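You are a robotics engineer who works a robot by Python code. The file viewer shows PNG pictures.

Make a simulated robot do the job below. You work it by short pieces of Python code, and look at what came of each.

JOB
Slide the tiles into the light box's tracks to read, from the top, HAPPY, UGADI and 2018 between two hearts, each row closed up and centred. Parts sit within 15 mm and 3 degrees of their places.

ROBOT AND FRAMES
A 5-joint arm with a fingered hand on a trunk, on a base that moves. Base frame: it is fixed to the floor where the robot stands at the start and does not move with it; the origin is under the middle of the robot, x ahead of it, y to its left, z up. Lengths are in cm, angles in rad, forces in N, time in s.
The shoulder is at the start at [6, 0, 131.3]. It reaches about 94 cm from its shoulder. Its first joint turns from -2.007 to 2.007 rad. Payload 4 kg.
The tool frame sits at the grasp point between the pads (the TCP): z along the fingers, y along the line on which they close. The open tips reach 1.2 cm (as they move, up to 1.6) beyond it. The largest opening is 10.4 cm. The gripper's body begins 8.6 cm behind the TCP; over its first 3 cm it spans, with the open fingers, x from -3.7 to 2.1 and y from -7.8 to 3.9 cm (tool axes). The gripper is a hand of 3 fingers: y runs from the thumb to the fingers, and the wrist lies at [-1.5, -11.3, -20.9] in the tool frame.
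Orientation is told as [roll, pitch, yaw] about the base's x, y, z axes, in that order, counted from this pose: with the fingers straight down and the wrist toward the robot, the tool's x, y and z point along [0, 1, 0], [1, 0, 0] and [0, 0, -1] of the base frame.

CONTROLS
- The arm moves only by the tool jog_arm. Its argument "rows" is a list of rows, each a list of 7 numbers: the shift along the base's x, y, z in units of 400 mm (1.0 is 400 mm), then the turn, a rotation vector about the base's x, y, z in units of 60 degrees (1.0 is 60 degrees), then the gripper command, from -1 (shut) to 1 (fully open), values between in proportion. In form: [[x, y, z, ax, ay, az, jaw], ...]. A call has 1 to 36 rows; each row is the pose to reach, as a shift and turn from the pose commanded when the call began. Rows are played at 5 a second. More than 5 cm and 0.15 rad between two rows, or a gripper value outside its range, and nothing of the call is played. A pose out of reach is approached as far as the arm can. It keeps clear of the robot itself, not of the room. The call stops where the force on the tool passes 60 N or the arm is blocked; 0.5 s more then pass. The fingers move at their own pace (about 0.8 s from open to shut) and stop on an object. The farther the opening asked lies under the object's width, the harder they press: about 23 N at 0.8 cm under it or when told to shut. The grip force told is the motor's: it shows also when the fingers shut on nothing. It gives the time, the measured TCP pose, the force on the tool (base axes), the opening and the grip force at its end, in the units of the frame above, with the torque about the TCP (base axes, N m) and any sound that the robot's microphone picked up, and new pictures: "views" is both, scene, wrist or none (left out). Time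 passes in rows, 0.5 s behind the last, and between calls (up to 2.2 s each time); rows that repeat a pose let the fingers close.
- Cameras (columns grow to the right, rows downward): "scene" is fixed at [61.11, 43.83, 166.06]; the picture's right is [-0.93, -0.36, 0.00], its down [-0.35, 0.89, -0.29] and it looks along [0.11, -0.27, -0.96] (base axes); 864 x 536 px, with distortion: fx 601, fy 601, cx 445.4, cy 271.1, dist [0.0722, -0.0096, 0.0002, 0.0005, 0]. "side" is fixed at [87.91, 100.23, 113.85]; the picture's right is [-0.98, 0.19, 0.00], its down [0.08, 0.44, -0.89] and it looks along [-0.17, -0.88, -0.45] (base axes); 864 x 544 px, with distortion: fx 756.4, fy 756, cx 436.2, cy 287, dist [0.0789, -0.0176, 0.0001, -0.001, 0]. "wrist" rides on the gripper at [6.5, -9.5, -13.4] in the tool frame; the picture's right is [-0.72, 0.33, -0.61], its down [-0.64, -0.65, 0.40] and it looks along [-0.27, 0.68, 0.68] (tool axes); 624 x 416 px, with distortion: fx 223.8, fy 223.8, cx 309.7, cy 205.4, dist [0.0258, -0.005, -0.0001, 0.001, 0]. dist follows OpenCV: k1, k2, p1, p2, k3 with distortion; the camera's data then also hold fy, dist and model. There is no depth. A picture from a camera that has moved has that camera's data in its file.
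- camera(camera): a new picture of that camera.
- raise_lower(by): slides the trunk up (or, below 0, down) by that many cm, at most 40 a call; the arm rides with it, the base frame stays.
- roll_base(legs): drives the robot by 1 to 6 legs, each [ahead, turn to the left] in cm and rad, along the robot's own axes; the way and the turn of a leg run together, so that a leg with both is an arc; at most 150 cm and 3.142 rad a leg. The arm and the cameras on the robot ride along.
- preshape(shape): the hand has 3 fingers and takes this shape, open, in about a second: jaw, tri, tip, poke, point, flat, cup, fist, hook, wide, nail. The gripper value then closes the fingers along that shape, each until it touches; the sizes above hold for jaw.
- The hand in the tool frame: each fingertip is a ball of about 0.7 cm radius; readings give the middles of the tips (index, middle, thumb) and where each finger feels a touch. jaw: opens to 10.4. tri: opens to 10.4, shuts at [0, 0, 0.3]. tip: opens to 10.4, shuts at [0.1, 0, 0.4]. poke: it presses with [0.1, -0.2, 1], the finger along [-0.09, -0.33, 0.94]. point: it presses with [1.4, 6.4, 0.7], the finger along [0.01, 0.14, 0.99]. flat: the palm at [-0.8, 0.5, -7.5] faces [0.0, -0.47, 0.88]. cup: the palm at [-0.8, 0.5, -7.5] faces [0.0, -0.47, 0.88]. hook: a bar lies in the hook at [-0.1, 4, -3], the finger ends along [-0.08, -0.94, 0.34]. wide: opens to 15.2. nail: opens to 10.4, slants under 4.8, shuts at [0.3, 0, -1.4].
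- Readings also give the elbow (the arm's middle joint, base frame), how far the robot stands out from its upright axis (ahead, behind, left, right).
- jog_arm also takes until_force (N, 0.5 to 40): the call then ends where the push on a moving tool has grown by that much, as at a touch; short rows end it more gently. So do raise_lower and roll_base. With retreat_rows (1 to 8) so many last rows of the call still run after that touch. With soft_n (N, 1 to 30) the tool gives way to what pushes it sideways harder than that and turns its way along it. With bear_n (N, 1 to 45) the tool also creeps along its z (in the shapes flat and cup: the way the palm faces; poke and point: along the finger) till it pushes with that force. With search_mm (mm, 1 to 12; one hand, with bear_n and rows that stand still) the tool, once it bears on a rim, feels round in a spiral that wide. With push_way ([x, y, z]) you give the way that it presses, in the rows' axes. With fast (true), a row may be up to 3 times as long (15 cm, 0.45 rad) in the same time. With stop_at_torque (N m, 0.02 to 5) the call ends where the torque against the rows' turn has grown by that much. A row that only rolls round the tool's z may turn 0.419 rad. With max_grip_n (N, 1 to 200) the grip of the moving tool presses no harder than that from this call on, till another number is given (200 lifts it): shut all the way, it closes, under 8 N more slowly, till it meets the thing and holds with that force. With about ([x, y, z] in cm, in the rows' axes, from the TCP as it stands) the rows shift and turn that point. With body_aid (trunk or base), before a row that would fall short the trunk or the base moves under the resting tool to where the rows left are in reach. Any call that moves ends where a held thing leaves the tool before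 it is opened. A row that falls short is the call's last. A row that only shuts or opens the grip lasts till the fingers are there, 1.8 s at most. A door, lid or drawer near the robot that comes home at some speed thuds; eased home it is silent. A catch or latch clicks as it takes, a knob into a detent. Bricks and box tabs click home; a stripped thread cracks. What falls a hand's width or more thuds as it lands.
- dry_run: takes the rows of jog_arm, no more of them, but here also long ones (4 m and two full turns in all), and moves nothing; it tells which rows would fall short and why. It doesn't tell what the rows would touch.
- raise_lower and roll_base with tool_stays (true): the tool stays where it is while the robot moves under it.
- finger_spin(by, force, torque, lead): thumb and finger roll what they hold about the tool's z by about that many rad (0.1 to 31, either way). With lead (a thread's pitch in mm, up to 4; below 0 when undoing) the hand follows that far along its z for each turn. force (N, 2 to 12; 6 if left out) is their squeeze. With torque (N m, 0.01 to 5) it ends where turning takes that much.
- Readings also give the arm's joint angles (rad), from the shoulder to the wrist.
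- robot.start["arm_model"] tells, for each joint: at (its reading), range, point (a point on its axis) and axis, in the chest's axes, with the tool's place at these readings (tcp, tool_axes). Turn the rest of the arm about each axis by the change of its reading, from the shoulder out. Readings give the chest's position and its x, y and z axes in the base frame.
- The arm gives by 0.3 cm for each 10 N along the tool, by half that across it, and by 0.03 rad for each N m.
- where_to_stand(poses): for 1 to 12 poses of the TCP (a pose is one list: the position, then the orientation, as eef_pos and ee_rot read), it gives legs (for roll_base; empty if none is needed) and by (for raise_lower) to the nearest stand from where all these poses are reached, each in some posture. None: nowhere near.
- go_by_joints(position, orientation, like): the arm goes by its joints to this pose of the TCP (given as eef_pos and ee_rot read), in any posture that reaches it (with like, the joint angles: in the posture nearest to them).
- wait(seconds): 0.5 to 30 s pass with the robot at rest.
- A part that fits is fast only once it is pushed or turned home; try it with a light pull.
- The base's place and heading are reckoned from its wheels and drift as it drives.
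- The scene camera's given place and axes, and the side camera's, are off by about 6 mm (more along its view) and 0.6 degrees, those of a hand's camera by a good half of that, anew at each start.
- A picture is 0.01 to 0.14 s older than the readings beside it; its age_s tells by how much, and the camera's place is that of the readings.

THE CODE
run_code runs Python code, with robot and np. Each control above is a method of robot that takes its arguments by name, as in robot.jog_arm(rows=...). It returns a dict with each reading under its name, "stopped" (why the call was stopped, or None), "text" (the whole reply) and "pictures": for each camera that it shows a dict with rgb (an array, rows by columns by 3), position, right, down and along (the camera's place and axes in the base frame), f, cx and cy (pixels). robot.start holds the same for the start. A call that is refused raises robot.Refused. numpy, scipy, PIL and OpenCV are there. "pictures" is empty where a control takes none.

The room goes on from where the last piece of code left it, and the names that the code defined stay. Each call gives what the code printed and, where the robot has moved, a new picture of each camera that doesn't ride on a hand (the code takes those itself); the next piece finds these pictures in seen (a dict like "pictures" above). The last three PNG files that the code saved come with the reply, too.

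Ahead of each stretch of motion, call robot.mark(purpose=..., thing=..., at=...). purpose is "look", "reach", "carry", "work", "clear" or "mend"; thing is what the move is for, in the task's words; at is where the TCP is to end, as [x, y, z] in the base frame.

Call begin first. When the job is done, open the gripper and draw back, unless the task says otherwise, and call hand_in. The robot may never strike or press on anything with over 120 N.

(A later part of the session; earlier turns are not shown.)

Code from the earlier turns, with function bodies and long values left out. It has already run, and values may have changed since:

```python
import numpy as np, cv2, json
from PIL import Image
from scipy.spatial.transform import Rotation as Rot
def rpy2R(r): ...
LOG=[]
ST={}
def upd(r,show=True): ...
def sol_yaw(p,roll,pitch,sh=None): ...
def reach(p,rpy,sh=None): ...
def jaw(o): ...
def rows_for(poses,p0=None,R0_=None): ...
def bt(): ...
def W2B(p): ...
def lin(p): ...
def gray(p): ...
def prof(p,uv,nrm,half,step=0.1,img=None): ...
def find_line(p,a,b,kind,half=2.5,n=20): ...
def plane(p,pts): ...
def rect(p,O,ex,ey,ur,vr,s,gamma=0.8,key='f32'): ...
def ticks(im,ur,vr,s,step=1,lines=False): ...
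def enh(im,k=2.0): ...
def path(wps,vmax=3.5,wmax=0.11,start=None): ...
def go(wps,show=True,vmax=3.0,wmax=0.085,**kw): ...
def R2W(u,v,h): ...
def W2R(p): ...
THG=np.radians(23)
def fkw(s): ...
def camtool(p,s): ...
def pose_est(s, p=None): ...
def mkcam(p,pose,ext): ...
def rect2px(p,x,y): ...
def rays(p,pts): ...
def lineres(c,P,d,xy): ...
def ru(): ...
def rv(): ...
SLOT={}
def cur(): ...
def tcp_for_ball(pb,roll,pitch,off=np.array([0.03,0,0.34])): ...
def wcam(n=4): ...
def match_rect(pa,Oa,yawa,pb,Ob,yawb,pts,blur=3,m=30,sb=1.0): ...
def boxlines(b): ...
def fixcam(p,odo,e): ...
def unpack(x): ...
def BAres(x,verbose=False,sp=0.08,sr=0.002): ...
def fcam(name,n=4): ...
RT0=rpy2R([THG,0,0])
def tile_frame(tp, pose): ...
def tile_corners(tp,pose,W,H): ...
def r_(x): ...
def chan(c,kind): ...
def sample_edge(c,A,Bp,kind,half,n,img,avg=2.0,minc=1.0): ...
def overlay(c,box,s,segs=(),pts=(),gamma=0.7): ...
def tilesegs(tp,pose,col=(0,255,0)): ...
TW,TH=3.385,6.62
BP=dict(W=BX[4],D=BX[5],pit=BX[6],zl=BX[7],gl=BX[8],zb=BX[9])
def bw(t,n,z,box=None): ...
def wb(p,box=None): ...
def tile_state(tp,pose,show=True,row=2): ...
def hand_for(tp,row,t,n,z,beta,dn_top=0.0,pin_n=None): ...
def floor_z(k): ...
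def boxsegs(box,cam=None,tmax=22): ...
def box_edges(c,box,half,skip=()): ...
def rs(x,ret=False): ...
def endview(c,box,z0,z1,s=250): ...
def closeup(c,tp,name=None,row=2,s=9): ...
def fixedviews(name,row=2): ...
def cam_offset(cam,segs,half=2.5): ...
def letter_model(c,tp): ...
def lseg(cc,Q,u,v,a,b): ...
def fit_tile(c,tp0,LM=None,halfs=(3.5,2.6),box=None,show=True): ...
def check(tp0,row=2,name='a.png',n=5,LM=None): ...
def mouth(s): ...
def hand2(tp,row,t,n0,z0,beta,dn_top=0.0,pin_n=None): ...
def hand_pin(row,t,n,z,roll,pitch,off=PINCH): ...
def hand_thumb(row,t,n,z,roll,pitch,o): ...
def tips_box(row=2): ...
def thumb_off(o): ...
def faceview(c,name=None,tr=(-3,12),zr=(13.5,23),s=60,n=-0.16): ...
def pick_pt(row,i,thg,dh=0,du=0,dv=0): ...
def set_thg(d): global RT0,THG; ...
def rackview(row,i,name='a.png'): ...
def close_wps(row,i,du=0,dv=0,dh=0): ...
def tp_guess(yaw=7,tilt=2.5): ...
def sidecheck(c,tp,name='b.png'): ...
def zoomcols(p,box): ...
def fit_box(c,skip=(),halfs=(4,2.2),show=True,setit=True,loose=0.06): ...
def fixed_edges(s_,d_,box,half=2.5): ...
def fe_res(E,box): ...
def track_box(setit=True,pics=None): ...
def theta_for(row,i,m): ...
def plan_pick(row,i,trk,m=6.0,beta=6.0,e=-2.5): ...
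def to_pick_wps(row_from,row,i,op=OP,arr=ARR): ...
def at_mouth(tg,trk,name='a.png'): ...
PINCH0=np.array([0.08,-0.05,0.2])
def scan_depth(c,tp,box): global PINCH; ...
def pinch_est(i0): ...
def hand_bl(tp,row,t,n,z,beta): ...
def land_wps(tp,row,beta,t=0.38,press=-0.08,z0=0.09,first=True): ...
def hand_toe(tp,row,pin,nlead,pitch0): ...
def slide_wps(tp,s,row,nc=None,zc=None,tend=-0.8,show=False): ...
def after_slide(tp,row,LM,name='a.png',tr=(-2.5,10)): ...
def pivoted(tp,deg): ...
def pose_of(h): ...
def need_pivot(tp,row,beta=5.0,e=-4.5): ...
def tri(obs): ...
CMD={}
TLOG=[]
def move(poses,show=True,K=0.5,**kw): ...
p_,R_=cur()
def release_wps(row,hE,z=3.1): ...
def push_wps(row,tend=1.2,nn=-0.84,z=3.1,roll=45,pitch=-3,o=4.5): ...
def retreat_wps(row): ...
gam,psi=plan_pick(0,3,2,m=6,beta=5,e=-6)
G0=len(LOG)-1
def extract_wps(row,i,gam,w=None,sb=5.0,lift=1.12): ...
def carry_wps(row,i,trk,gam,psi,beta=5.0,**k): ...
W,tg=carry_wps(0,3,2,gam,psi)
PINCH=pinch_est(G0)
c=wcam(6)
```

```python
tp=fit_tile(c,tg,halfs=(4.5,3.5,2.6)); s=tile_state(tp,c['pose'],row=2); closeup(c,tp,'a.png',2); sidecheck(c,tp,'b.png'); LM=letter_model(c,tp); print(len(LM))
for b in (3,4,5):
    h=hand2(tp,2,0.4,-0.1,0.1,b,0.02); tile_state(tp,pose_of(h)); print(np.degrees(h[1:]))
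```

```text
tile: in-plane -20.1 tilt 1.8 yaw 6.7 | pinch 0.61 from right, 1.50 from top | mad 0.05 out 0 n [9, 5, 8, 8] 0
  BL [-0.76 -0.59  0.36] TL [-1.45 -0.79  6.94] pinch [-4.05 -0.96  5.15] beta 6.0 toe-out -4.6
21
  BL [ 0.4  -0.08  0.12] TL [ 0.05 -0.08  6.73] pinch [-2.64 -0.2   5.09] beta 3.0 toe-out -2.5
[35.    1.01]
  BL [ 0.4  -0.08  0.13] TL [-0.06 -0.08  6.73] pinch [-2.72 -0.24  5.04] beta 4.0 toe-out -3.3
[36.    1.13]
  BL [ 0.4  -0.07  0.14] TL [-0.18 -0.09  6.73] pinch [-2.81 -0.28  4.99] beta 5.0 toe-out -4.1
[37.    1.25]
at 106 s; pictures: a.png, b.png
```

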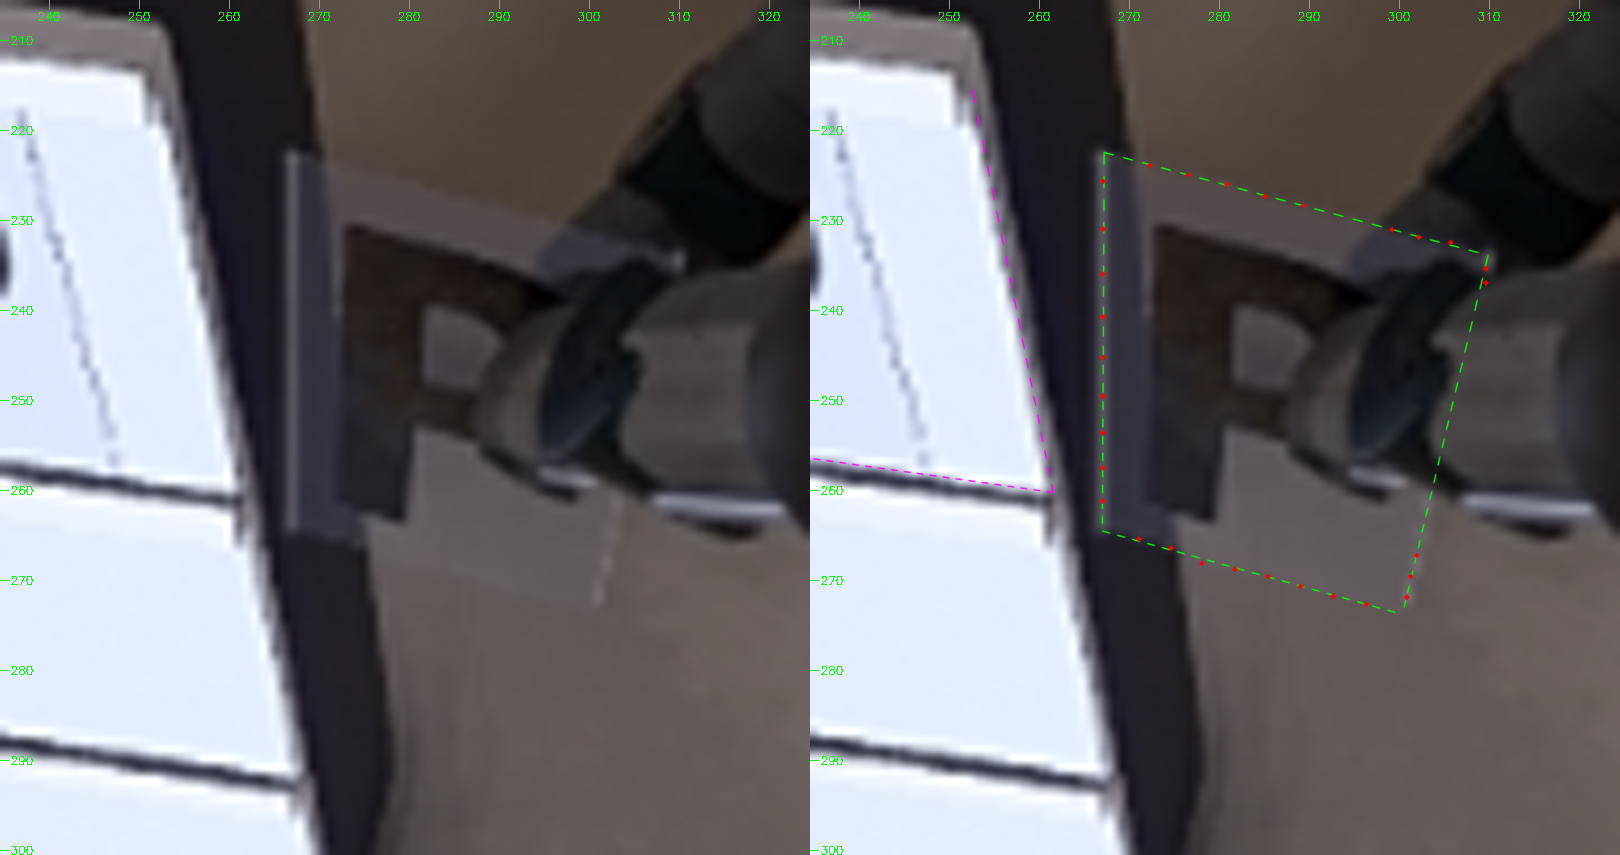

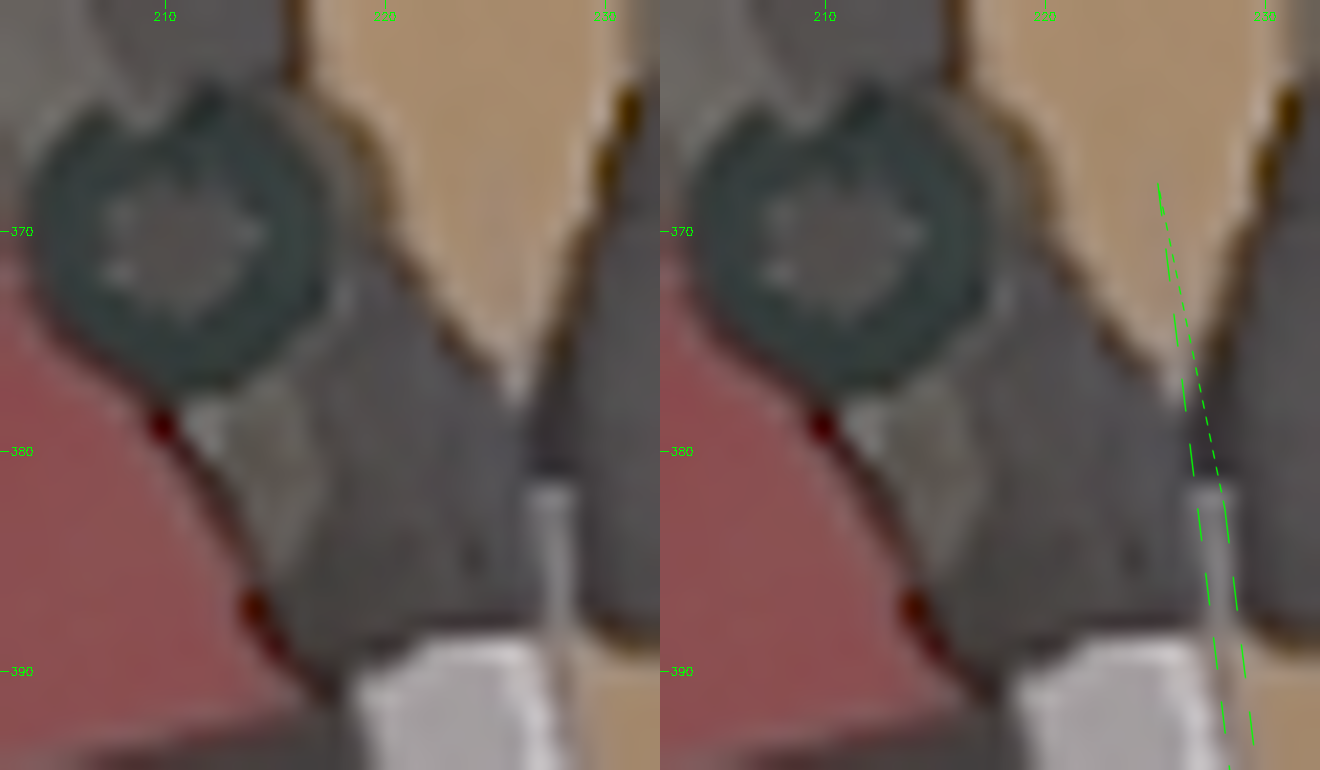

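```python
W=land_wps(tp,2,4.5,t=0.33,press=-0.1,z0=0.07)
r=go(W,until_force=4)
c,tp1,s=check(tp,2,'a.png',LM=LM); print(mouth(s))
```

```text
t 107.8 p [99.0, 32.78, 71.13] rpy [0.638, 0.022, 0.025] F [-0.2, 0.2, 0.5] open 0.01 grip 2.8 chestz 82.43 ['touch: [[0.08, 0.09, 0.45], -, [0.02, -0.01, 0.41]]', "joints allow a turn about the tool's z of: [0.0, 0.0]"]
   err [-0.01  0.04  0.1 ] [0.04 0.12 0.04] tips [[0.19, 0.62, 0.32], [-0.85, -0.4, -5.35], [-0.01, -0.58, 0.3]] stopped None
box: dn 0.06 dt -0.12 dz 0.01 rot [ 0.03 -0.06 -0.02] bad: {}
tile: in-plane -20.1 tilt 1.9 yaw 6.8 | pinch 0.61 from right, 1.51 from top | mad 0.03 out 2 n [0, 5, 8, 6] 21
  BL [ 0.45 -0.11  0.18] TL [-0.09 -0.11  6.78] pinch [-2.72 -0.28  5.05] beta 4.6 toe-out -3.5
(array([ 0.  , -0.13,  0.14]), array([ 0.  , -0.1 ,  6.79]))
at 108 s; pictures: scene, side, a.png
```

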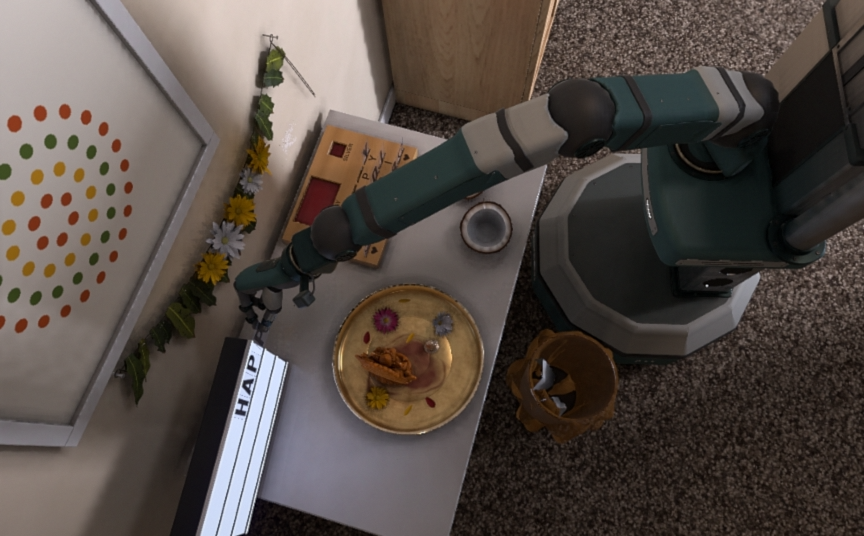

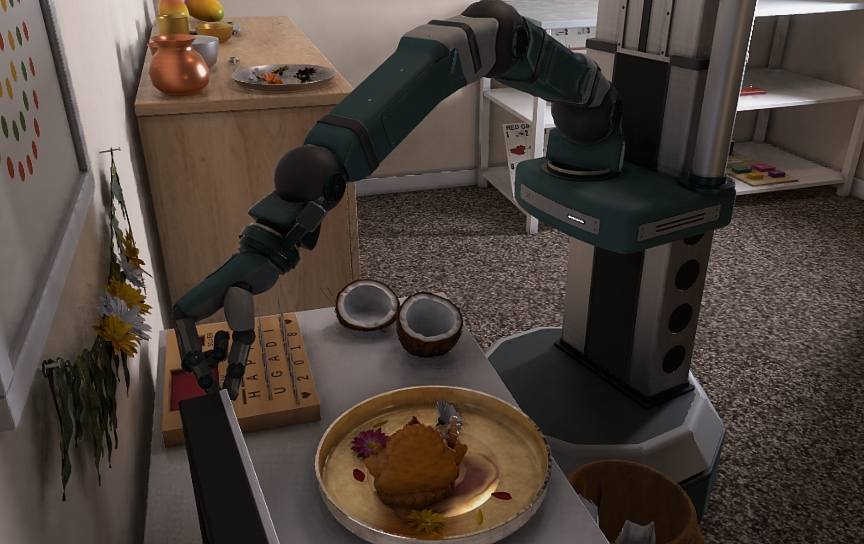

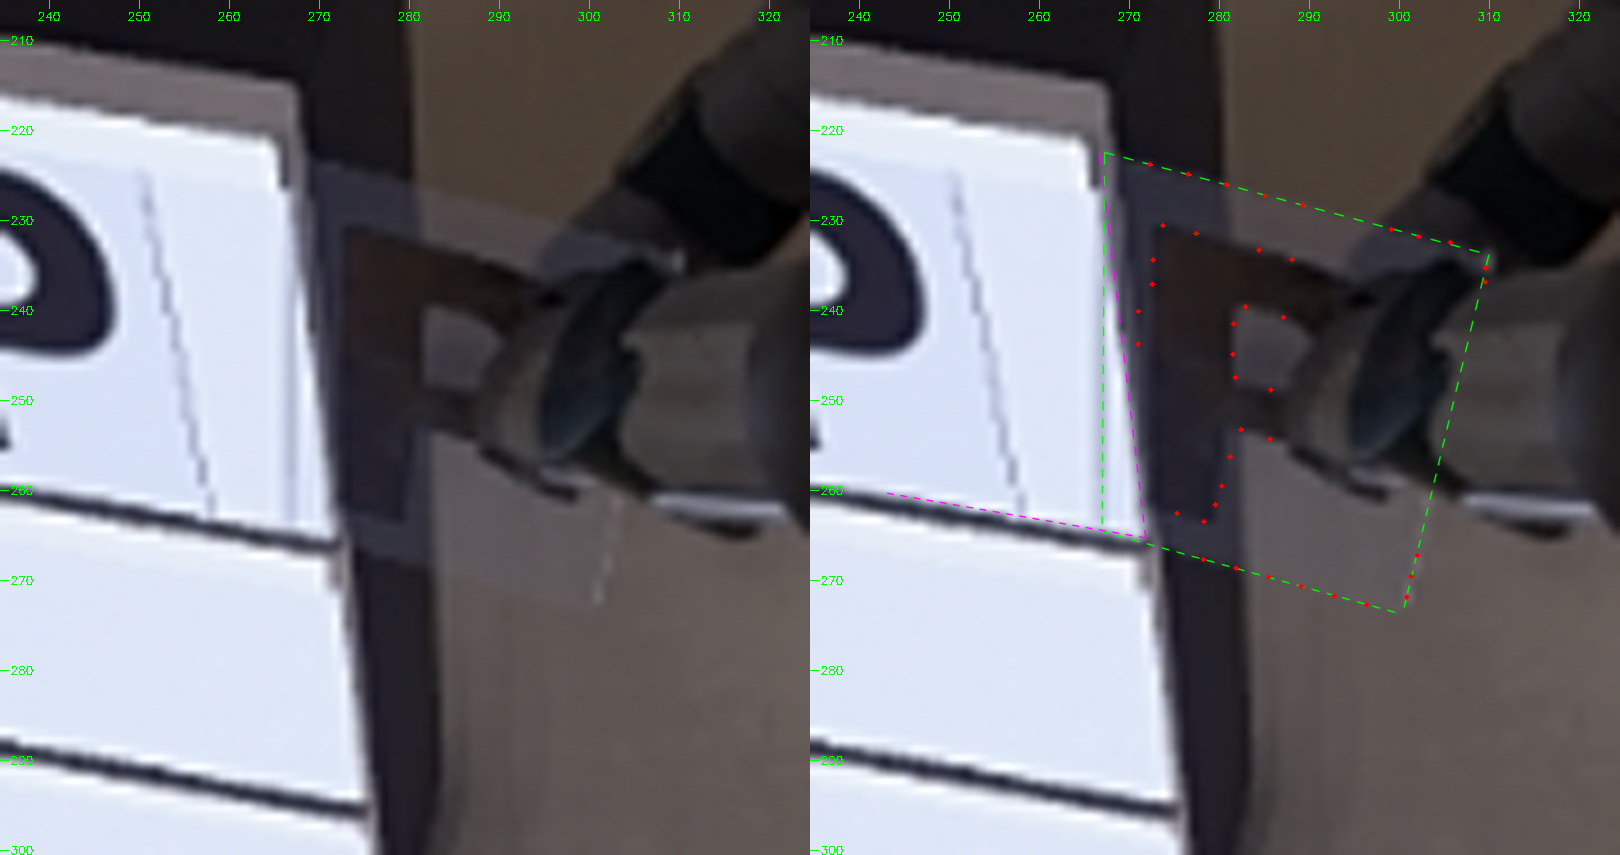

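```python
def enter_wps(tp,row,beta=3.7,z0=0.0,n0=-0.13,tl=0.35):
    d=TH*np.sin(np.radians(beta))
    return [(*hand2(tp,row,d-0.1,n0,z0,beta,0.02),-1,2),(*hand2(tp,row,d+tl,n0,z0,beta,0.02),-1,2)]
W=enter_wps(tp1,2)
r=go(W,until_force=4)
c,tp2,s=check(tp1,2,'a.png',LM=LM); print(mouth(s)); faceview(c,'b.png',tr=(-4,6),zr=(13.9,22.6),s=90,n=-0.12)
```

```text
t 109.0 p [98.89, 33.22, 71.16] rpy [0.625, 0.02, 0.041] F [-0.3, 0.7, 0.3] open 0.01 grip 2.5 chestz 82.43 ['touch: [[0.14, 0.11, 0.35], -, [0.11, 0.02, 0.34]]', "joints allow a turn about the tool's z of: [0.0, 0.0]"]
   err [-0.09  0.06  0.15] [ 0.2  -0.01  0.08] tips [[0.19, 0.62, 0.32], [-0.85, -0.4, -5.35], [-0.01, -0.58, 0.3]] stopped None
box: dn -0.02 dt -0.02 dz 0.06 rot [ 0.01 -0.06  0.06] bad: {'face2': 0.91}
tile: in-plane -20.0 tilt 1.9 yaw 6.6 | pinch 0.61 from right, 1.50 from top | mad 0.04 out 0 n [0, 5, 7, 5] 15
  BL [ 0.77 -0.08  0.15] TL [ 0.31 -0.08  6.76] pinch [-2.34 -0.22  5.07] beta 4.0 toe-out -2.8
(array([ 0.  , -0.12,  0.1 ]), array([ 0.  , -0.1 ,  6.74]))
at 109 s; pictures: scene, side, a.png, b.png
```

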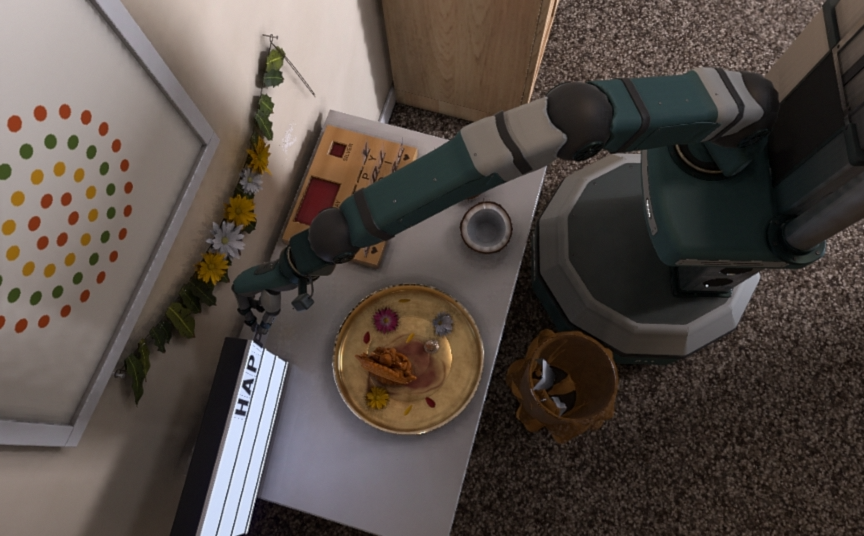

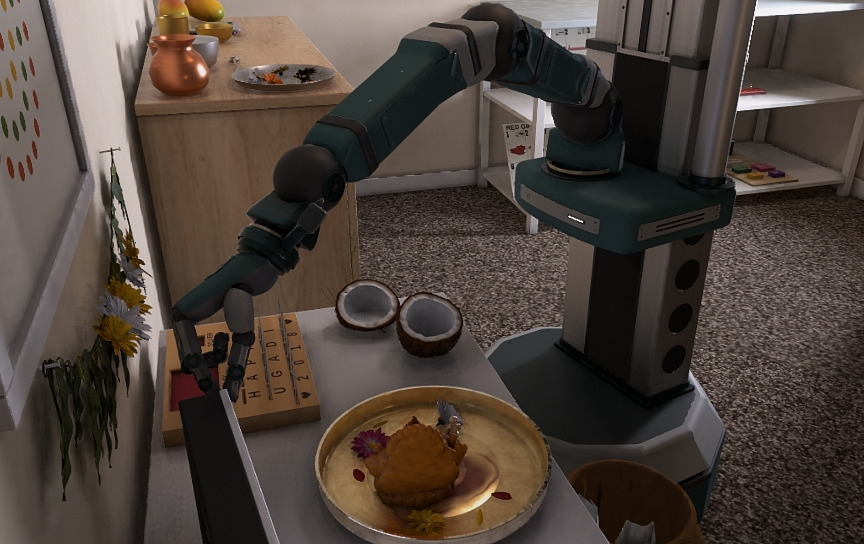

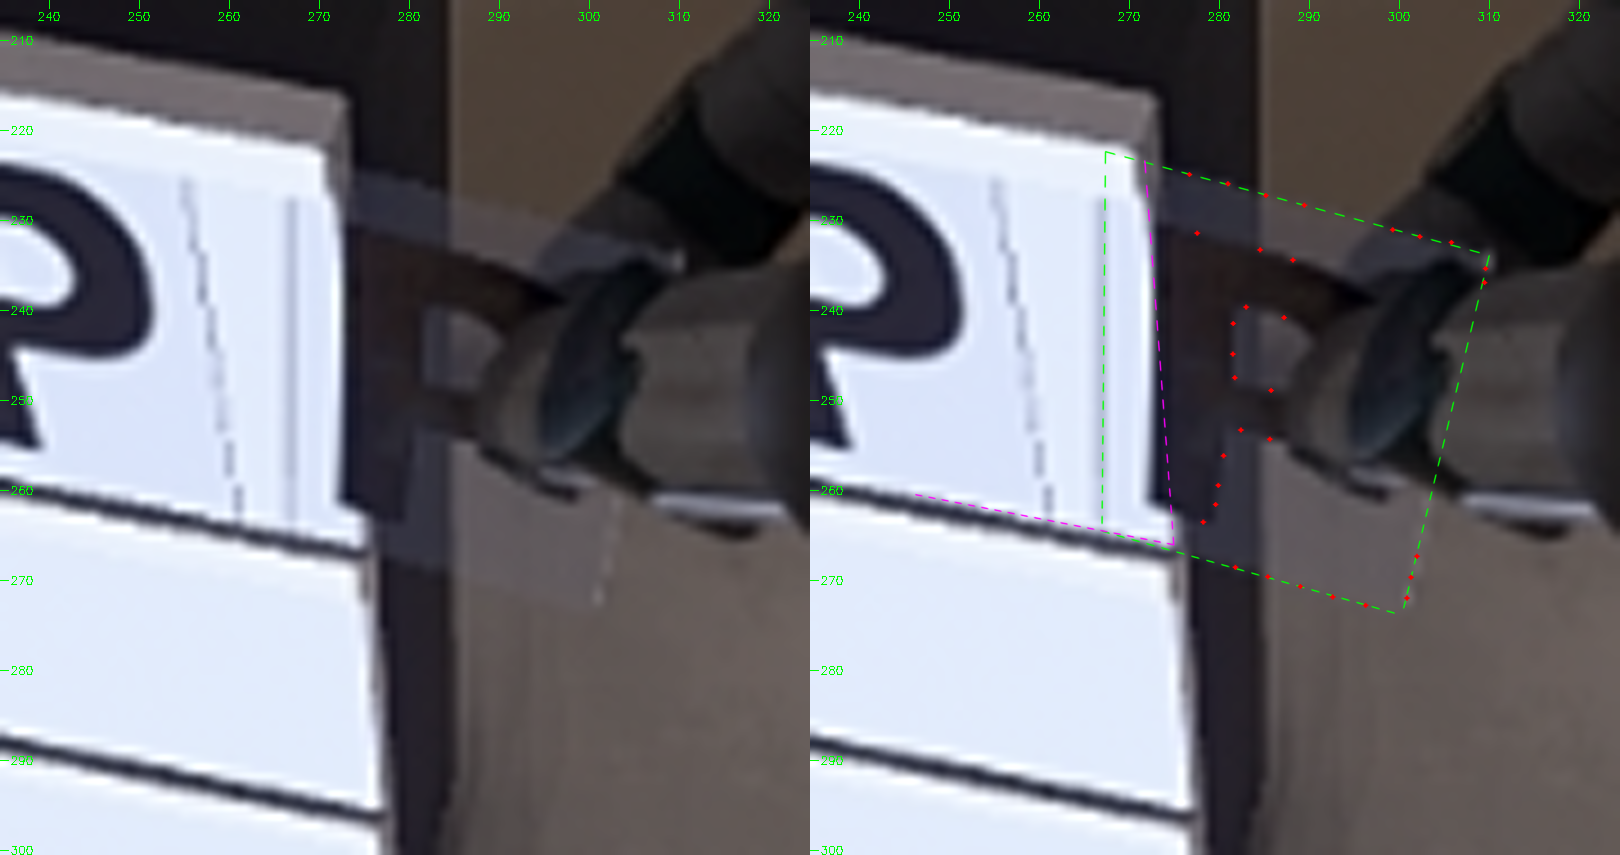

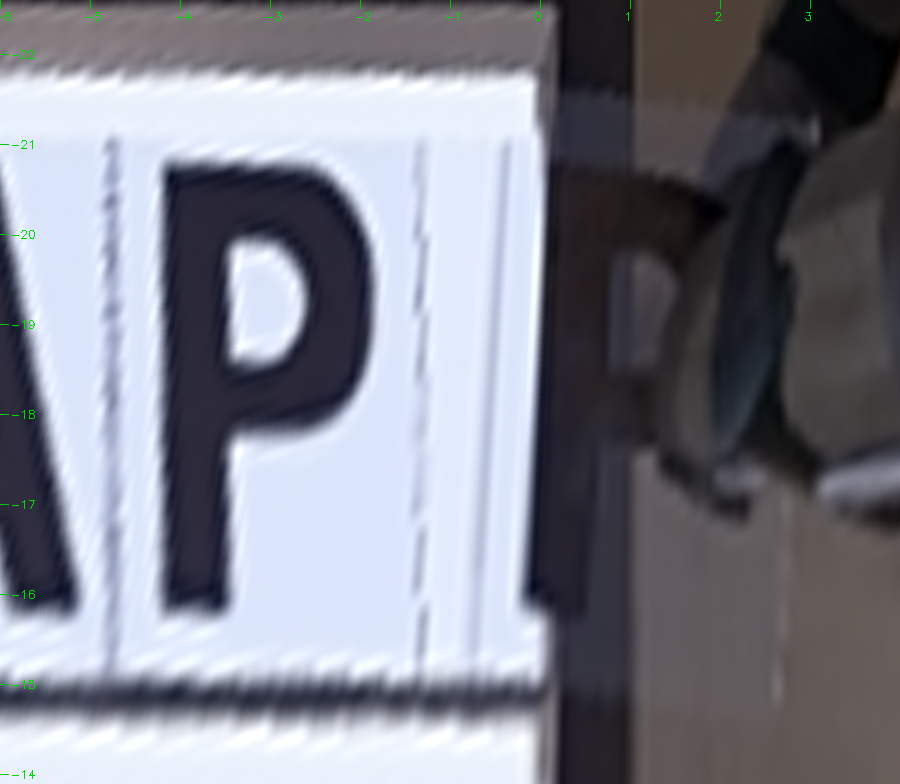

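```python
def slide2_wps(tp,row,zf=5.13,nl=-0.11,tE=-0.8):
    s=tile_state(tp,cur(),False,row); z1=s['pin'][2]; cc,Q=tile_frame(tp,cur()); pin=Q.T@(cur()[0]+cur()[1]@PINCH-cc); zf=zf+(1.5-(TH/2-pin[2]))
    return [(*hand_toe(tp,row,(s['pin'][0]+0.5,-0.25,0.75*z1+0.25*zf),nl,ST['ee_rot'][1]),-1,2),(*hand_toe(tp,row,(tE,-0.25,zf),nl,ST['ee_rot'][1]),-1,3)]
W=slide2_wps(tp2,2,zf=5.11)
for w in W: 
    s=tile_state(tp2,pose_of(w),True,2); print(np.degrees(w[1:3]))
r=go(W,until_force=4,K=0.7)
c,tp3,s=after_slide(tp2,2,LM,'a.png',tr=(-2.5,13)); track_box(False);
```

```text
BL [ 1.3  -0.11  0.18] TL [ 0.8  -0.11  6.78] pinch [-1.84 -0.25  5.08] beta 4.3 toe-out -2.9
[36.17  1.14]
  BL [ 2.41 -0.11  0.26] TL [ 1.82 -0.11  6.85] pinch [-0.8  -0.25  5.11] beta 5.1 toe-out -2.9
[36.98  1.28]
t 110.5 p [98.44, 34.79, 71.12] rpy [0.639, 0.025, 0.039] F [0.4, -0.4, 0.4] open 0.01 grip 3.7 chestz 82.43 ['touch: [[0.11, 0.12, 0.45], -, [0.14, 0.0, 0.38]]', "joints allow a turn about the tool's z of: [0.0, 0.0]"]
   err [-0.04  0.01 -0.07] [-0.28  0.17  0.01] tips [[0.19, 0.62, 0.32], [-0.85, -0.4, -5.35], [-0.01, -0.58, 0.3]] stopped None
box: dn -0.05 dt -0.00 dz -0.02 rot [-0.03 -0.1  -0.18] bad: {'face2': 0.53}
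tile: in-plane -24.1 tilt 1.4 yaw 6.7 | pinch 0.65 from right, 1.53 from top | mad 0.05 out 1 n [0, 5, 3, 2] 21
  BL [ 2.   -0.11  0.07] TL [ 1.9  -0.11  6.68] pinch [-0.81 -0.24  5.11] beta 0.8 toe-out -2.8
(array([ 0.  , -0.2 ,  0.04]), array([ 0.  , -0.21,  6.66]))
box moved: n -0.094 t 1.788 yaw -0.89 {}
at 110 s; pictures: scene, side, a.png
```

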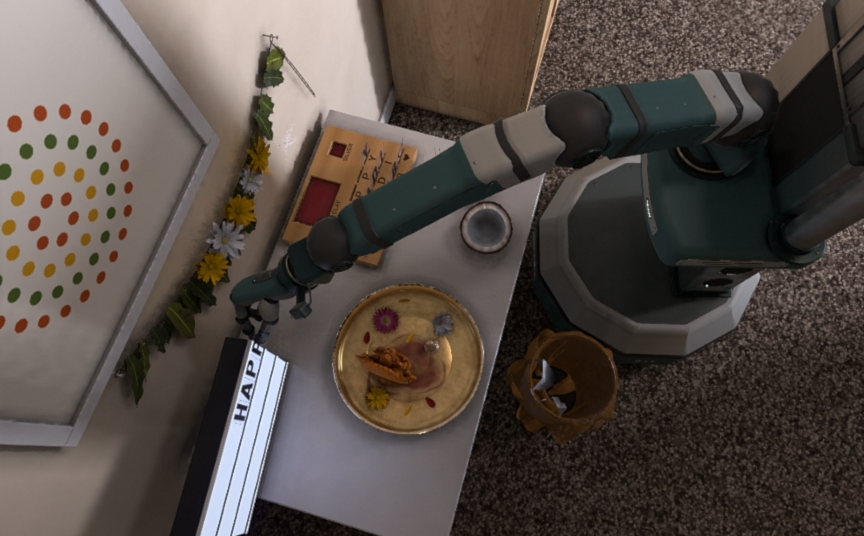

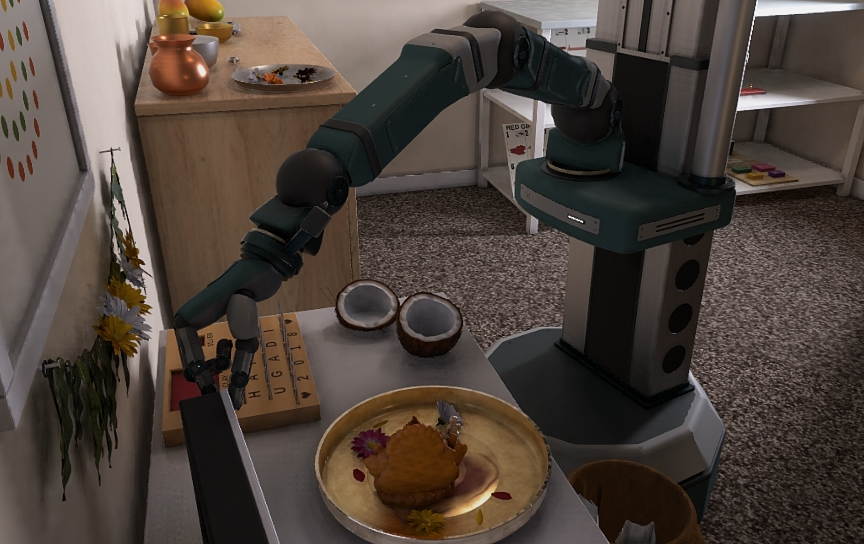

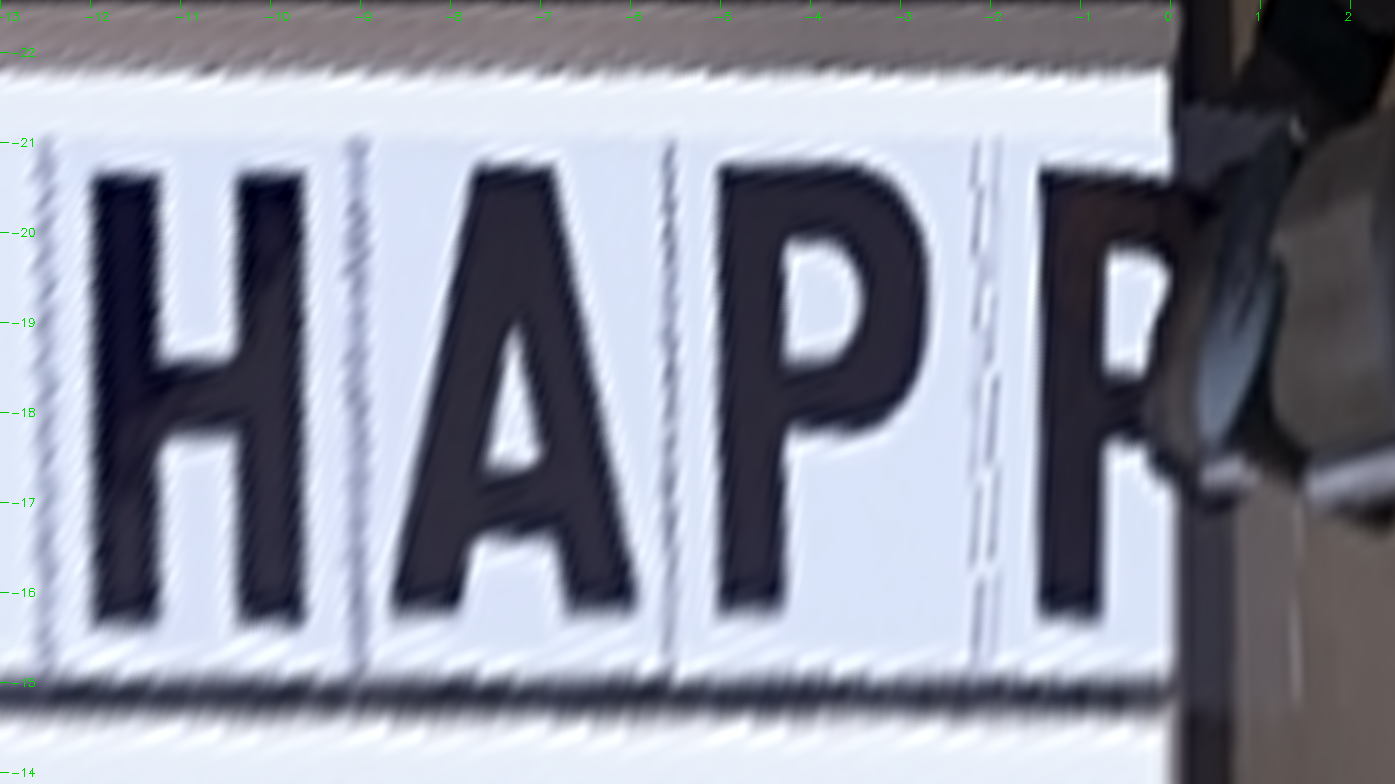

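```python
def rel_push(row,tend=1.2,nn=-0.84,tr=(-3.5,18)):
    hE=(CMD['p'],ST['ee_rot'][0],ST['ee_rot'][1])
    r=go(release_wps(row,hE),K=0.7); c=wcam(3); fit_box(c); zr=(floor_z(row)-1,floor_z(row)+7.7); im1=faceview(c,None,tr=tr,zr=zr,s=50,n=-0.12); print(tips_box(row))
    r=go(push_wps(row,tend,nn),until_force=5,K=0.7)
    c=wcam(4); fit_box(c); im2=faceview(c,None,tr=tr,zr=zr,s=50,n=-0.12); print(tips_box(row)); track_box(False); Image.fromarray(np.vstack([im1,im2])).save('a.png'); return c
track_box(True); fit_box(c)
robot.mark(purpose='work',thing='second tile P',at=list(map(float,hand_thumb(2,1.2,-0.84,3.1,45,-3,4.5)[0])))
c=rel_push(2)
```

```text
box moved: n -0.094 t 1.789 yaw -0.89 {}
box: dn -0.01 dt 0.00 dz -0.01 rot [-0.03 -0.1  -0.1 ] bad: {'face2': 0.52}
t 112.2 p [101.68, 33.25, 69.24] rpy [0.786, -0.051, -0.046] F [-0.2, -0.5, 0.5] open 4.2 grip 0.0 chestz 82.43 ["joints allow a turn about the tool's z of: [0.0, 0.0]"]
   err [-0.17  0.25 -0.03] [0.03 0.15 0.14] tips [[-0.05, 2.88, 0.43], [-0.88, -0.39, -4.63], [-0.02, -3.02, 0.37]] stopped None
box: dn 0.04 dt -0.00 dz 0.00 rot [-0.02 -0.12  0.13] bad: {}
[[-3.67  5.24  3.2 ]
 [-6.85  0.89  6.03]
 [-2.22 -0.48  2.98]]
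t 114.3 p [100.84, 36.53, 69.26] rpy [0.785, -0.055, -0.008] F [1.0, 0.1, 0.0] open 4.27 grip 0.2 chestz 82.43 ["joints allow a turn about the tool's z of: [0.0, 0.0]"]
   err [ 0.12 -0.1   0.03] [-0.04 -0.15 -0.01] tips [[-0.05, 2.88, 0.43], [-0.89, -0.29, -4.65], [-0.06, -3.1, 0.29]] stopped None
box: dn 0.09 dt -0.00 dz -0.02 rot [-0.04 -0.16  0.12] bad: {}
[[-0.16  5.03  3.3 ]
 [-3.54  0.9   6.13]
 [ 1.01 -0.83  3.08]]
box moved: n -0.024 t 1.775 yaw -0.74 {}
at 114 s; pictures: scene, side, a.png
```

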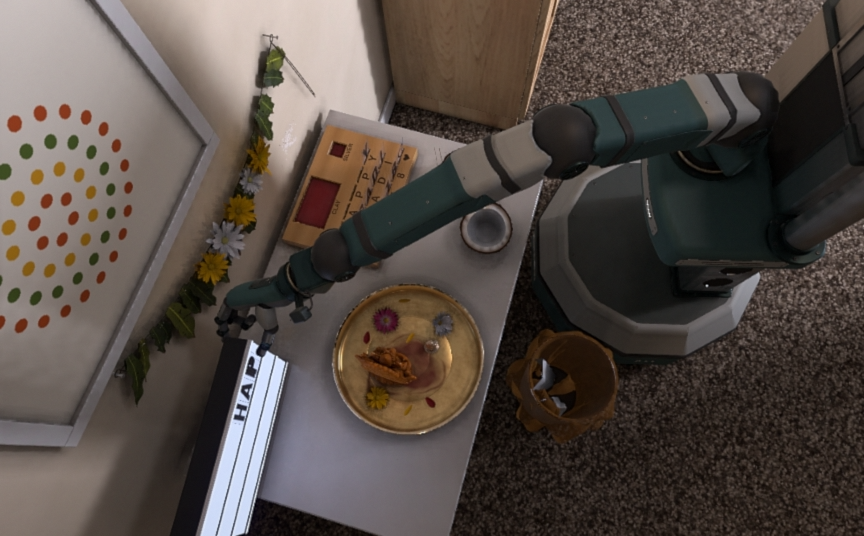

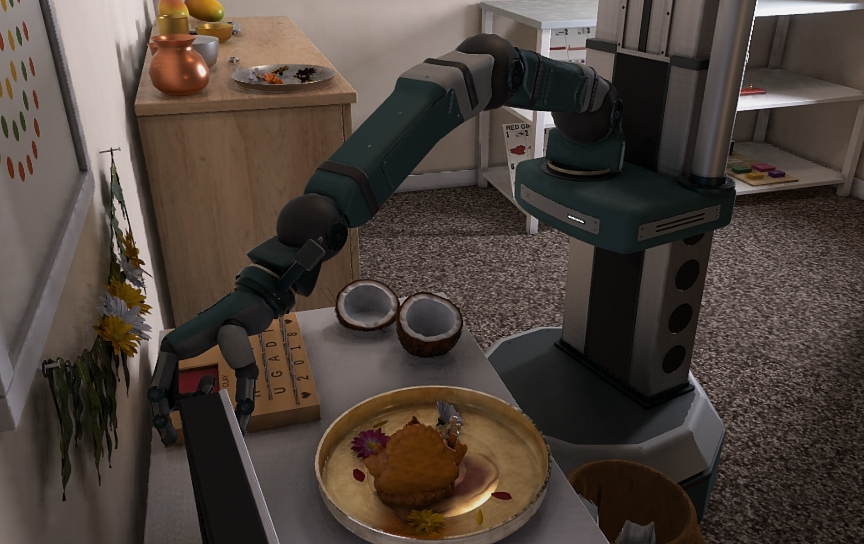

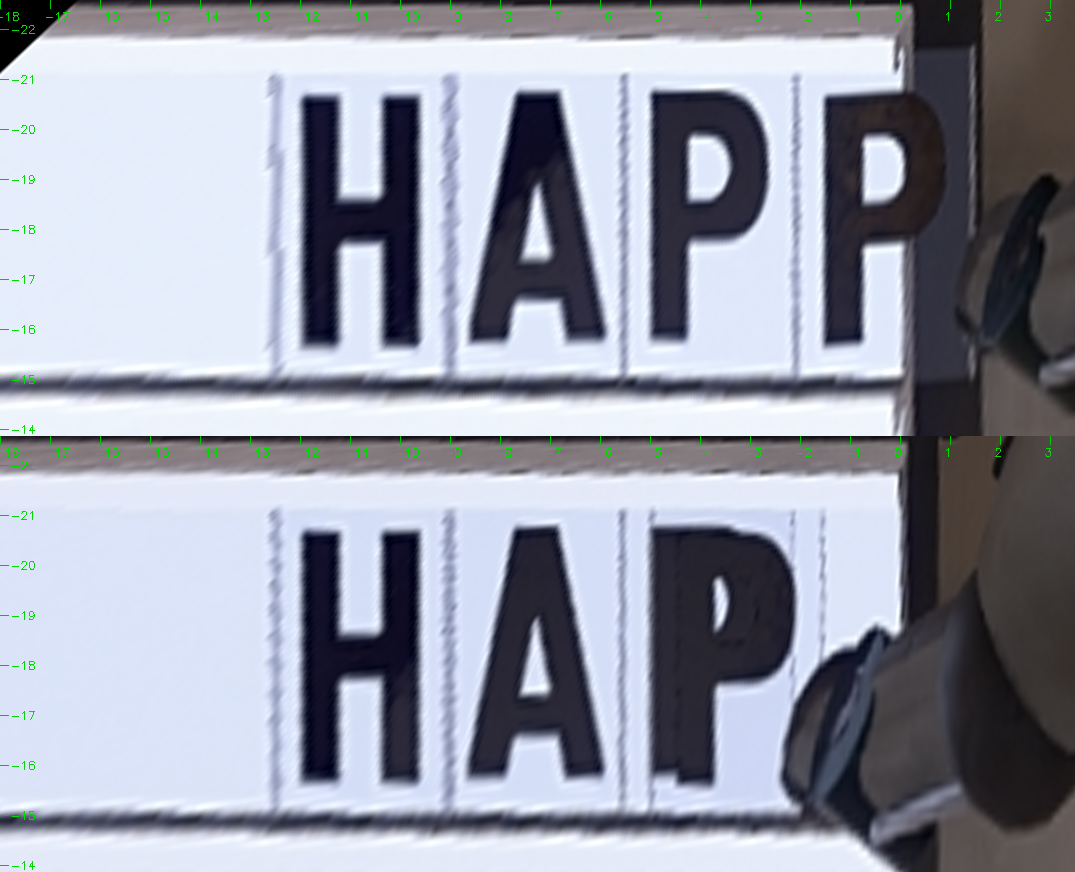

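```python
def hand_caps(o):
    # capsules (A,B,rA,rB,name) of the hand in shape 'tip', opening o, tool frame
    f=o/3.55
    it=np.array([0.1,0.55+1.93*f,0.37]); iD=np.array([0.15,1.85+1.6*f,-1.05]); iP=np.array([0.4,3.05+1.0*f,-3.4]); iM=np.array([0.6,2.9,-8.0])
    mt=np.array([-0.9,-0.3,-4.7]); mD=np.array([-1.1,0.4,-3.2]); mP=np.array([-1.1,3.2,-3.4]); mM=np.array([-1.1,2.9,-8.0])
    tt=np.array([0,-0.62-2.07*f,0.3]); tI=np.array([0,-1.75-1.8*f,-1.75]); tM=np.array([-0.2,-2.85-1.15*f,-5.0]); tC=np.array([-0.5,-2.8,-10.0])
    C=[(it,iD,0.7,0.8,'iTip'),(iD,iP,0.9,0.95,'iMid'),(iP,iM,0.95,1.2,'iProx'),(mt,mD,0.7,0.9,'mTip'),(mD,mP,0.9,1.0,'mMid'),(mP,mM,1.0,1.2,'mProx'),
       (tt,tI,0.7,0.82,'tTip'),(tI,tM,0.95,1.1,'tMid'),(tM,tC,1.2,1.9,'tProx')]
    for x in (-2.0,0.5): C.append((np.array([x,2.3,-8.7]),np.array([x,-5.5,-14.0]),1.6,2.8,'palm'))
    C.append((np.array([-1.5,-6.5,-14.5]),np.array([-1.5,-11.35,-20.93]),3.6,4.6,'wrist')); C.append((np.array([6.5,-9.5,-13.4]),np.array([6.0,-10.5,-15.0]),2.2,2.2,'cam'))
    return C
def sd_box(P,lo,hi):
    d=np.maximum(lo-P,P-hi); return np.linalg.norm(np.maximum(d,0),axis=1)+np.minimum(d.max(1),0)
Hb=3*BP['pit']+BP['web']
OBS={'body':([0,0,0],[29.87,3.83,Hb]),'table':([-70,-60,-3],[25,11,0]),'wall':([-80,10.5,0],[60,12,80])}
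for k in range(4): OBS['rail%d'%k]=([0,-0.37,max(0,floor_z(k)-0.78)],[29.87,0,min(Hb,floor_z(k)+0.27)])
def clearance(p,R,o,touch='tTip',extra={}):
    out={}
    for A,B,ra,rb,nm in hand_caps(o):
        s=np.linspace(0,1,9); P=wb(p+(A+np.outer(s,B-A))@R.T); rr=ra+(rb-ra)*s
        for on,(lo,hi) in {**OBS,**extra}.items():
            d=sd_box(P,np.array(lo,float),np.array(hi,float))-rr
            if nm==touch and on=='body': d=d[4:]
            out[nm,on]=min(out.get((nm,on),9),d.min())
    return [(k,round(float(v),2)) for k,v in sorted(out.items(),key=lambda kv:kv[1])[:5]]
print(clearance(*cur(),4.27))
for roll,pitch,z,o in [(45,-3,3.1,4.5),(35,-20,5.0,4.5),(30,-25,4.6,4.5),(25,-25,4.6,4.5),(25,-30,4.2,5),(30,-30,4.4,5),(20,-30,4.0,5),(35,-30,4.6,5),(35,-35,4.2,5.5),(30,-35,3.9,5.5),(30,-40,3.5,5.5)]:
    for t in (1.3,4.3,6.5):
        h=hand_thumb(2,t,-0.75,z,roll,pitch,o); q=sol_yaw(*h[:3]); 
        if t!=1.3: print(roll,pitch,z,o,t,'yaw %.0f reach %.1f'%(np.degrees(q[2]),reach(h[0],q)),clearance(h[0],rpy2R(q),o-0.15)[:4])
print(robot.start['arm_model'])
```

```text
[(('iTip', 'body'), 0.5), (('tTip', 'body'), 0.66), (('tMid', 'body'), 1.06), (('iMid', 'body'), 1.29), (('tMid', 'rail3'), 1.43)]
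45 -3 3.1 4.5 4.3 yaw 1 reach 68.0 [(('mTip', 'body'), -1.36), (('mMid', 'body'), -1.36), (('mProx', 'body'), -0.11), (('iProx', 'body'), 0.35)]
45 -3 3.1 4.5 6.5 yaw 3 reach 69.3 [(('mTip', 'body'), -2.75), (('mMid', 'body'), -2.67), (('mProx', 'body'), -0.77), (('iProx', 'body'), 0.31)]
35 -20 5.0 4.5 4.3 yaw 14 reach 67.2 [(('mTip', 'body'), 0.17), (('mMid', 'body'), 0.17), (('iTip', 'body'), 0.35), (('tTip', 'rail3'), 0.6)]
35 -20 5.0 4.5 6.5 yaw 15 reach 68.5 [(('mTip', 'body'), 0.17), (('mMid', 'body'), 0.17), (('iTip', 'body'), 0.34), (('tTip', 'rail3'), 0.59)]
30 -25 4.6 4.5 4.3 yaw 19 reach 66.9 [(('iTip', 'body'), 0.11), (('mTip', 'body'), 0.2), (('mMid', 'body'), 0.2), (('tTip', 'body'), 0.73)]
30 -25 4.6 4.5 6.5 yaw 20 reach 68.2 [(('iTip', 'body'), 0.09), (('mTip', 'body'), 0.2), (('mMid', 'body'), 0.2), (('tTip', 'body'), 0.71)]
25 -25 4.6 4.5 4.3 yaw 23 reach 67.5 [(('iTip', 'body'), 0.05), (('mTip', 'body'), 0.41), (('mMid', 'body'), 0.41), (('tTip', 'body'), 0.71)]
25 -25 4.6 4.5 6.5 yaw 24 reach 68.8 [(('iTip', 'body'), 0.02), (('mTip', 'body'), 0.41), (('mMid', 'body'), 0.41), (('tTip', 'body'), 0.7)]
25 -30 4.2 5 4.3 yaw 24 reach 66.7 [(('iTip', 'body'), 0.27), (('mTip', 'body'), 0.29), (('mMid', 'body'), 0.29), (('tTip', 'body'), 0.77)]
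25 -30 4.2 5 6.5 yaw 25 reach 68.0 [(('iTip', 'body'), 0.24), (('mTip', 'body'), 0.29), (('mMid', 'body'), 0.29), (('tTip', 'body'), 0.76)]
30 -30 4.4 5 4.3 yaw 20 reach 66.2 [(('mTip', 'body'), 0.3), (('mMid', 'body'), 0.3), (('iTip', 'body'), 0.4), (('tTip', 'body'), 0.78)]
30 -30 4.4 5 6.5 yaw 21 reach 67.5 [(('mTip', 'body'), 0.3), (('mMid', 'body'), 0.3), (('iTip', 'body'), 0.38), (('tTip', 'body'), 0.77)]
20 -30 4.0 5 4.3 yaw 28 reach 67.1 [(('iTip', 'body'), 0.14), (('mTip', 'body'), 0.27), (('mMid', 'body'), 0.27), (('tTip', 'body'), 0.76)]
20 -30 4.0 5 6.5 yaw 29 reach 68.4 [(('iTip', 'body'), 0.1), (('mTip', 'body'), 0.27), (('mMid', 'body'), 0.27), (('tTip', 'body'), 0.75)]
35 -30 4.6 5 4.3 yaw 16 reach 65.8 [(('mTip', 'body'), 0.28), (('mMid', 'body'), 0.28), (('iTip', 'body'), 0.53), (('tTip', 'body'), 0.8)]
35 -30 4.6 5 6.5 yaw 17 reach 67.1 [(('mTip', 'body'), 0.28), (('mMid', 'body'), 0.28), (('iTip', 'body'), 0.52), (('tTip', 'body'), 0.78)]
35 -35 4.2 5.5 4.3 yaw 16 reach 65.3 [(('mTip', 'body'), 0.19), (('mMid', 'body'), 0.19), (('tTip', 'body'), 0.84), (('iTip', 'body'), 0.85)]
35 -35 4.2 5.5 6.5 yaw 18 reach 66.6 [(('mTip', 'body'), 0.19), (('mMid', 'body'), 0.19), (('tTip', 'body'), 0.83), (('iTip', 'body'), 0.84)]
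30 -35 3.9 5.5 4.3 yaw 20 reach 65.7 [(('mTip', 'body'), 0.1), (('mMid', 'body'), 0.1), (('iTip', 'body'), 0.63), (('mTip', 'rail3'), 0.8)]
30 -35 3.9 5.5 6.5 yaw 22 reach 67.0 [(('mTip', 'body'), 0.1), (('mMid', 'body'), 0.1), (('iTip', 'body'), 0.61), (('tTip', 'body'), 0.82)]
30 -40 3.5 5.5 4.3 yaw 21 reach 65.1 [(('mTip', 'body'), -0.16), (('mMid', 'body'), -0.16), (('mTip', 'rail3'), 0.33), (('iTip', 'body'), 0.39)]
30 -40 3.5 5.5 6.5 yaw 22 reach 66.4 [(('mTip', 'body'), -0.16), (('mMid', 'body'), -0.16), (('mTip', 'rail3'), 0.37), (('iTip', 'body'), 0.38)]
{'at': [-0.0103, 1.18508, 0.0, 2.55028, 0.0, -1.23953, 0.00855], 'range': [[-1.95477, 1.95477], [-0.31416, 2.70526], [0.0, 0.0], [0.03491, 2.56563], [0.0, 0.0], [-2.00713, 2.00713], [-3.00197, 3.00197]], 'point': [[6.0, -0.01, -9.99], [6.0, -0.01, 0.01], [15.43, 0.09, 3.84], [38.84, 0.33, 9.31], [35.59, 0.29, -2.19], [22.1, 0.16, -22.17], [26.31, 0.2, -27.76]], 'axis': [[0.0, 0.0001, -1.0], [-0.0103, 0.9999, 0.0001], [0.0, 0.0, 0.0], [-0.0103, 0.9999, 0.0001], [0.0, 0.0, 0.0], [-0.0103, 0.9999, 0.0001], [0.6018, 0.0062, -0.7986]], 'slides': [False, False, False, False, False, False, False], 'tcp': [33.44, 1.81, -43.09], 'tool_axes': [[-0.0034, 1.0, 0.0052], [1.0, 0.0034, 0.0], [0.0, 0.0052, -1.0]]}
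at 114 s; pictures: none, as the robot has not moved
```

```python
track_box(True); c=wcam(4); fit_box(c)
TOP=dict(roll=33,pitch=-25,o=6.0,z=4.7)
def top_thumb(t,n,z=None): return hand_thumb(2,t,n,TOP['z'] if z is None else z,TOP['roll'],TOP['pitch'],TOP['o'])
W=[(*hand_thumb(2,1.0,-1.25,3.3,44,-5,5.2),1),(*top_thumb(1.6,-1.45),4),(*top_thumb(4.3,-1.3),3)]
for p,q,g in path(W,3.0,0.085): print(np.round(wb(p+rpy2R(q)@thumb_off((g+1)*5.2)),2),np.round(np.degrees(q)),clearance(p,rpy2R(q),(g+1)*5.2-0.2)[:3])
print(robot.dry_run(rows=rows_for(path(W,3.0,0.085),CMD['p'],CMD['R']))['text'])
```

```text
box moved: n -0.024 t 1.774 yaw -0.74 {}
box: dn 0.02 dt 0.01 dz -0.02 rot [-0.03 -0.15 -0.02] bad: {}
[ 1.   -1.25 18.18] [44. -5.  1.] [(('iTip', 'body'), 0.79), (('tTip', 'body'), 1.17), (('iMid', 'body'), 1.48)]
[ 0.96 -1.47 18.52] [ 42. -10.   4.] [(('iTip', 'body'), 0.88), (('iMid', 'body'), 1.34), (('tTip', 'body'), 1.42)]
[ 0.99 -1.55 18.98] [ 38. -16.   9.] [(('iTip', 'body'), 0.92), (('iMid', 'body'), 1.13), (('mTip', 'body'), 1.32)]
[ 1.19 -1.5  19.4 ] [ 34. -22.  13.] [(('iTip', 'body'), 0.89), (('mTip', 'body'), 1.03), (('mMid', 'body'), 1.03)]
[ 1.6  -1.45 19.58] [ 33. -25.  15.] [(('mTip', 'body'), 0.87), (('mMid', 'body'), 0.87), (('iTip', 'body'), 0.97)]
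[ 2.53 -1.42 19.58] [ 33. -25.  16.] [(('mTip', 'body'), 0.49), (('mMid', 'body'), 0.49), (('iTip', 'body'), 1.0)]
[ 3.71 -1.34 19.58] [ 33. -25.  16.] [(('mTip', 'body'), 0.48), (('mMid', 'body'), 0.48), (('iTip', 'body'), 1.06)]
[ 4.3  -1.3  19.58] [ 33. -25.  17.] [(('mTip', 'body'), 0.48), (('mMid', 'body'), 0.48), (('iTip', 'body'), 1.1)]
every row is in reach
fingertips at the last pose, as now bent (base frame): [[102.5, 41.6, 73.2], [99.1, 37.0, 75.3], [97.3, 40.1, 70.7]]
at 114 s; pictures: scene, side
```

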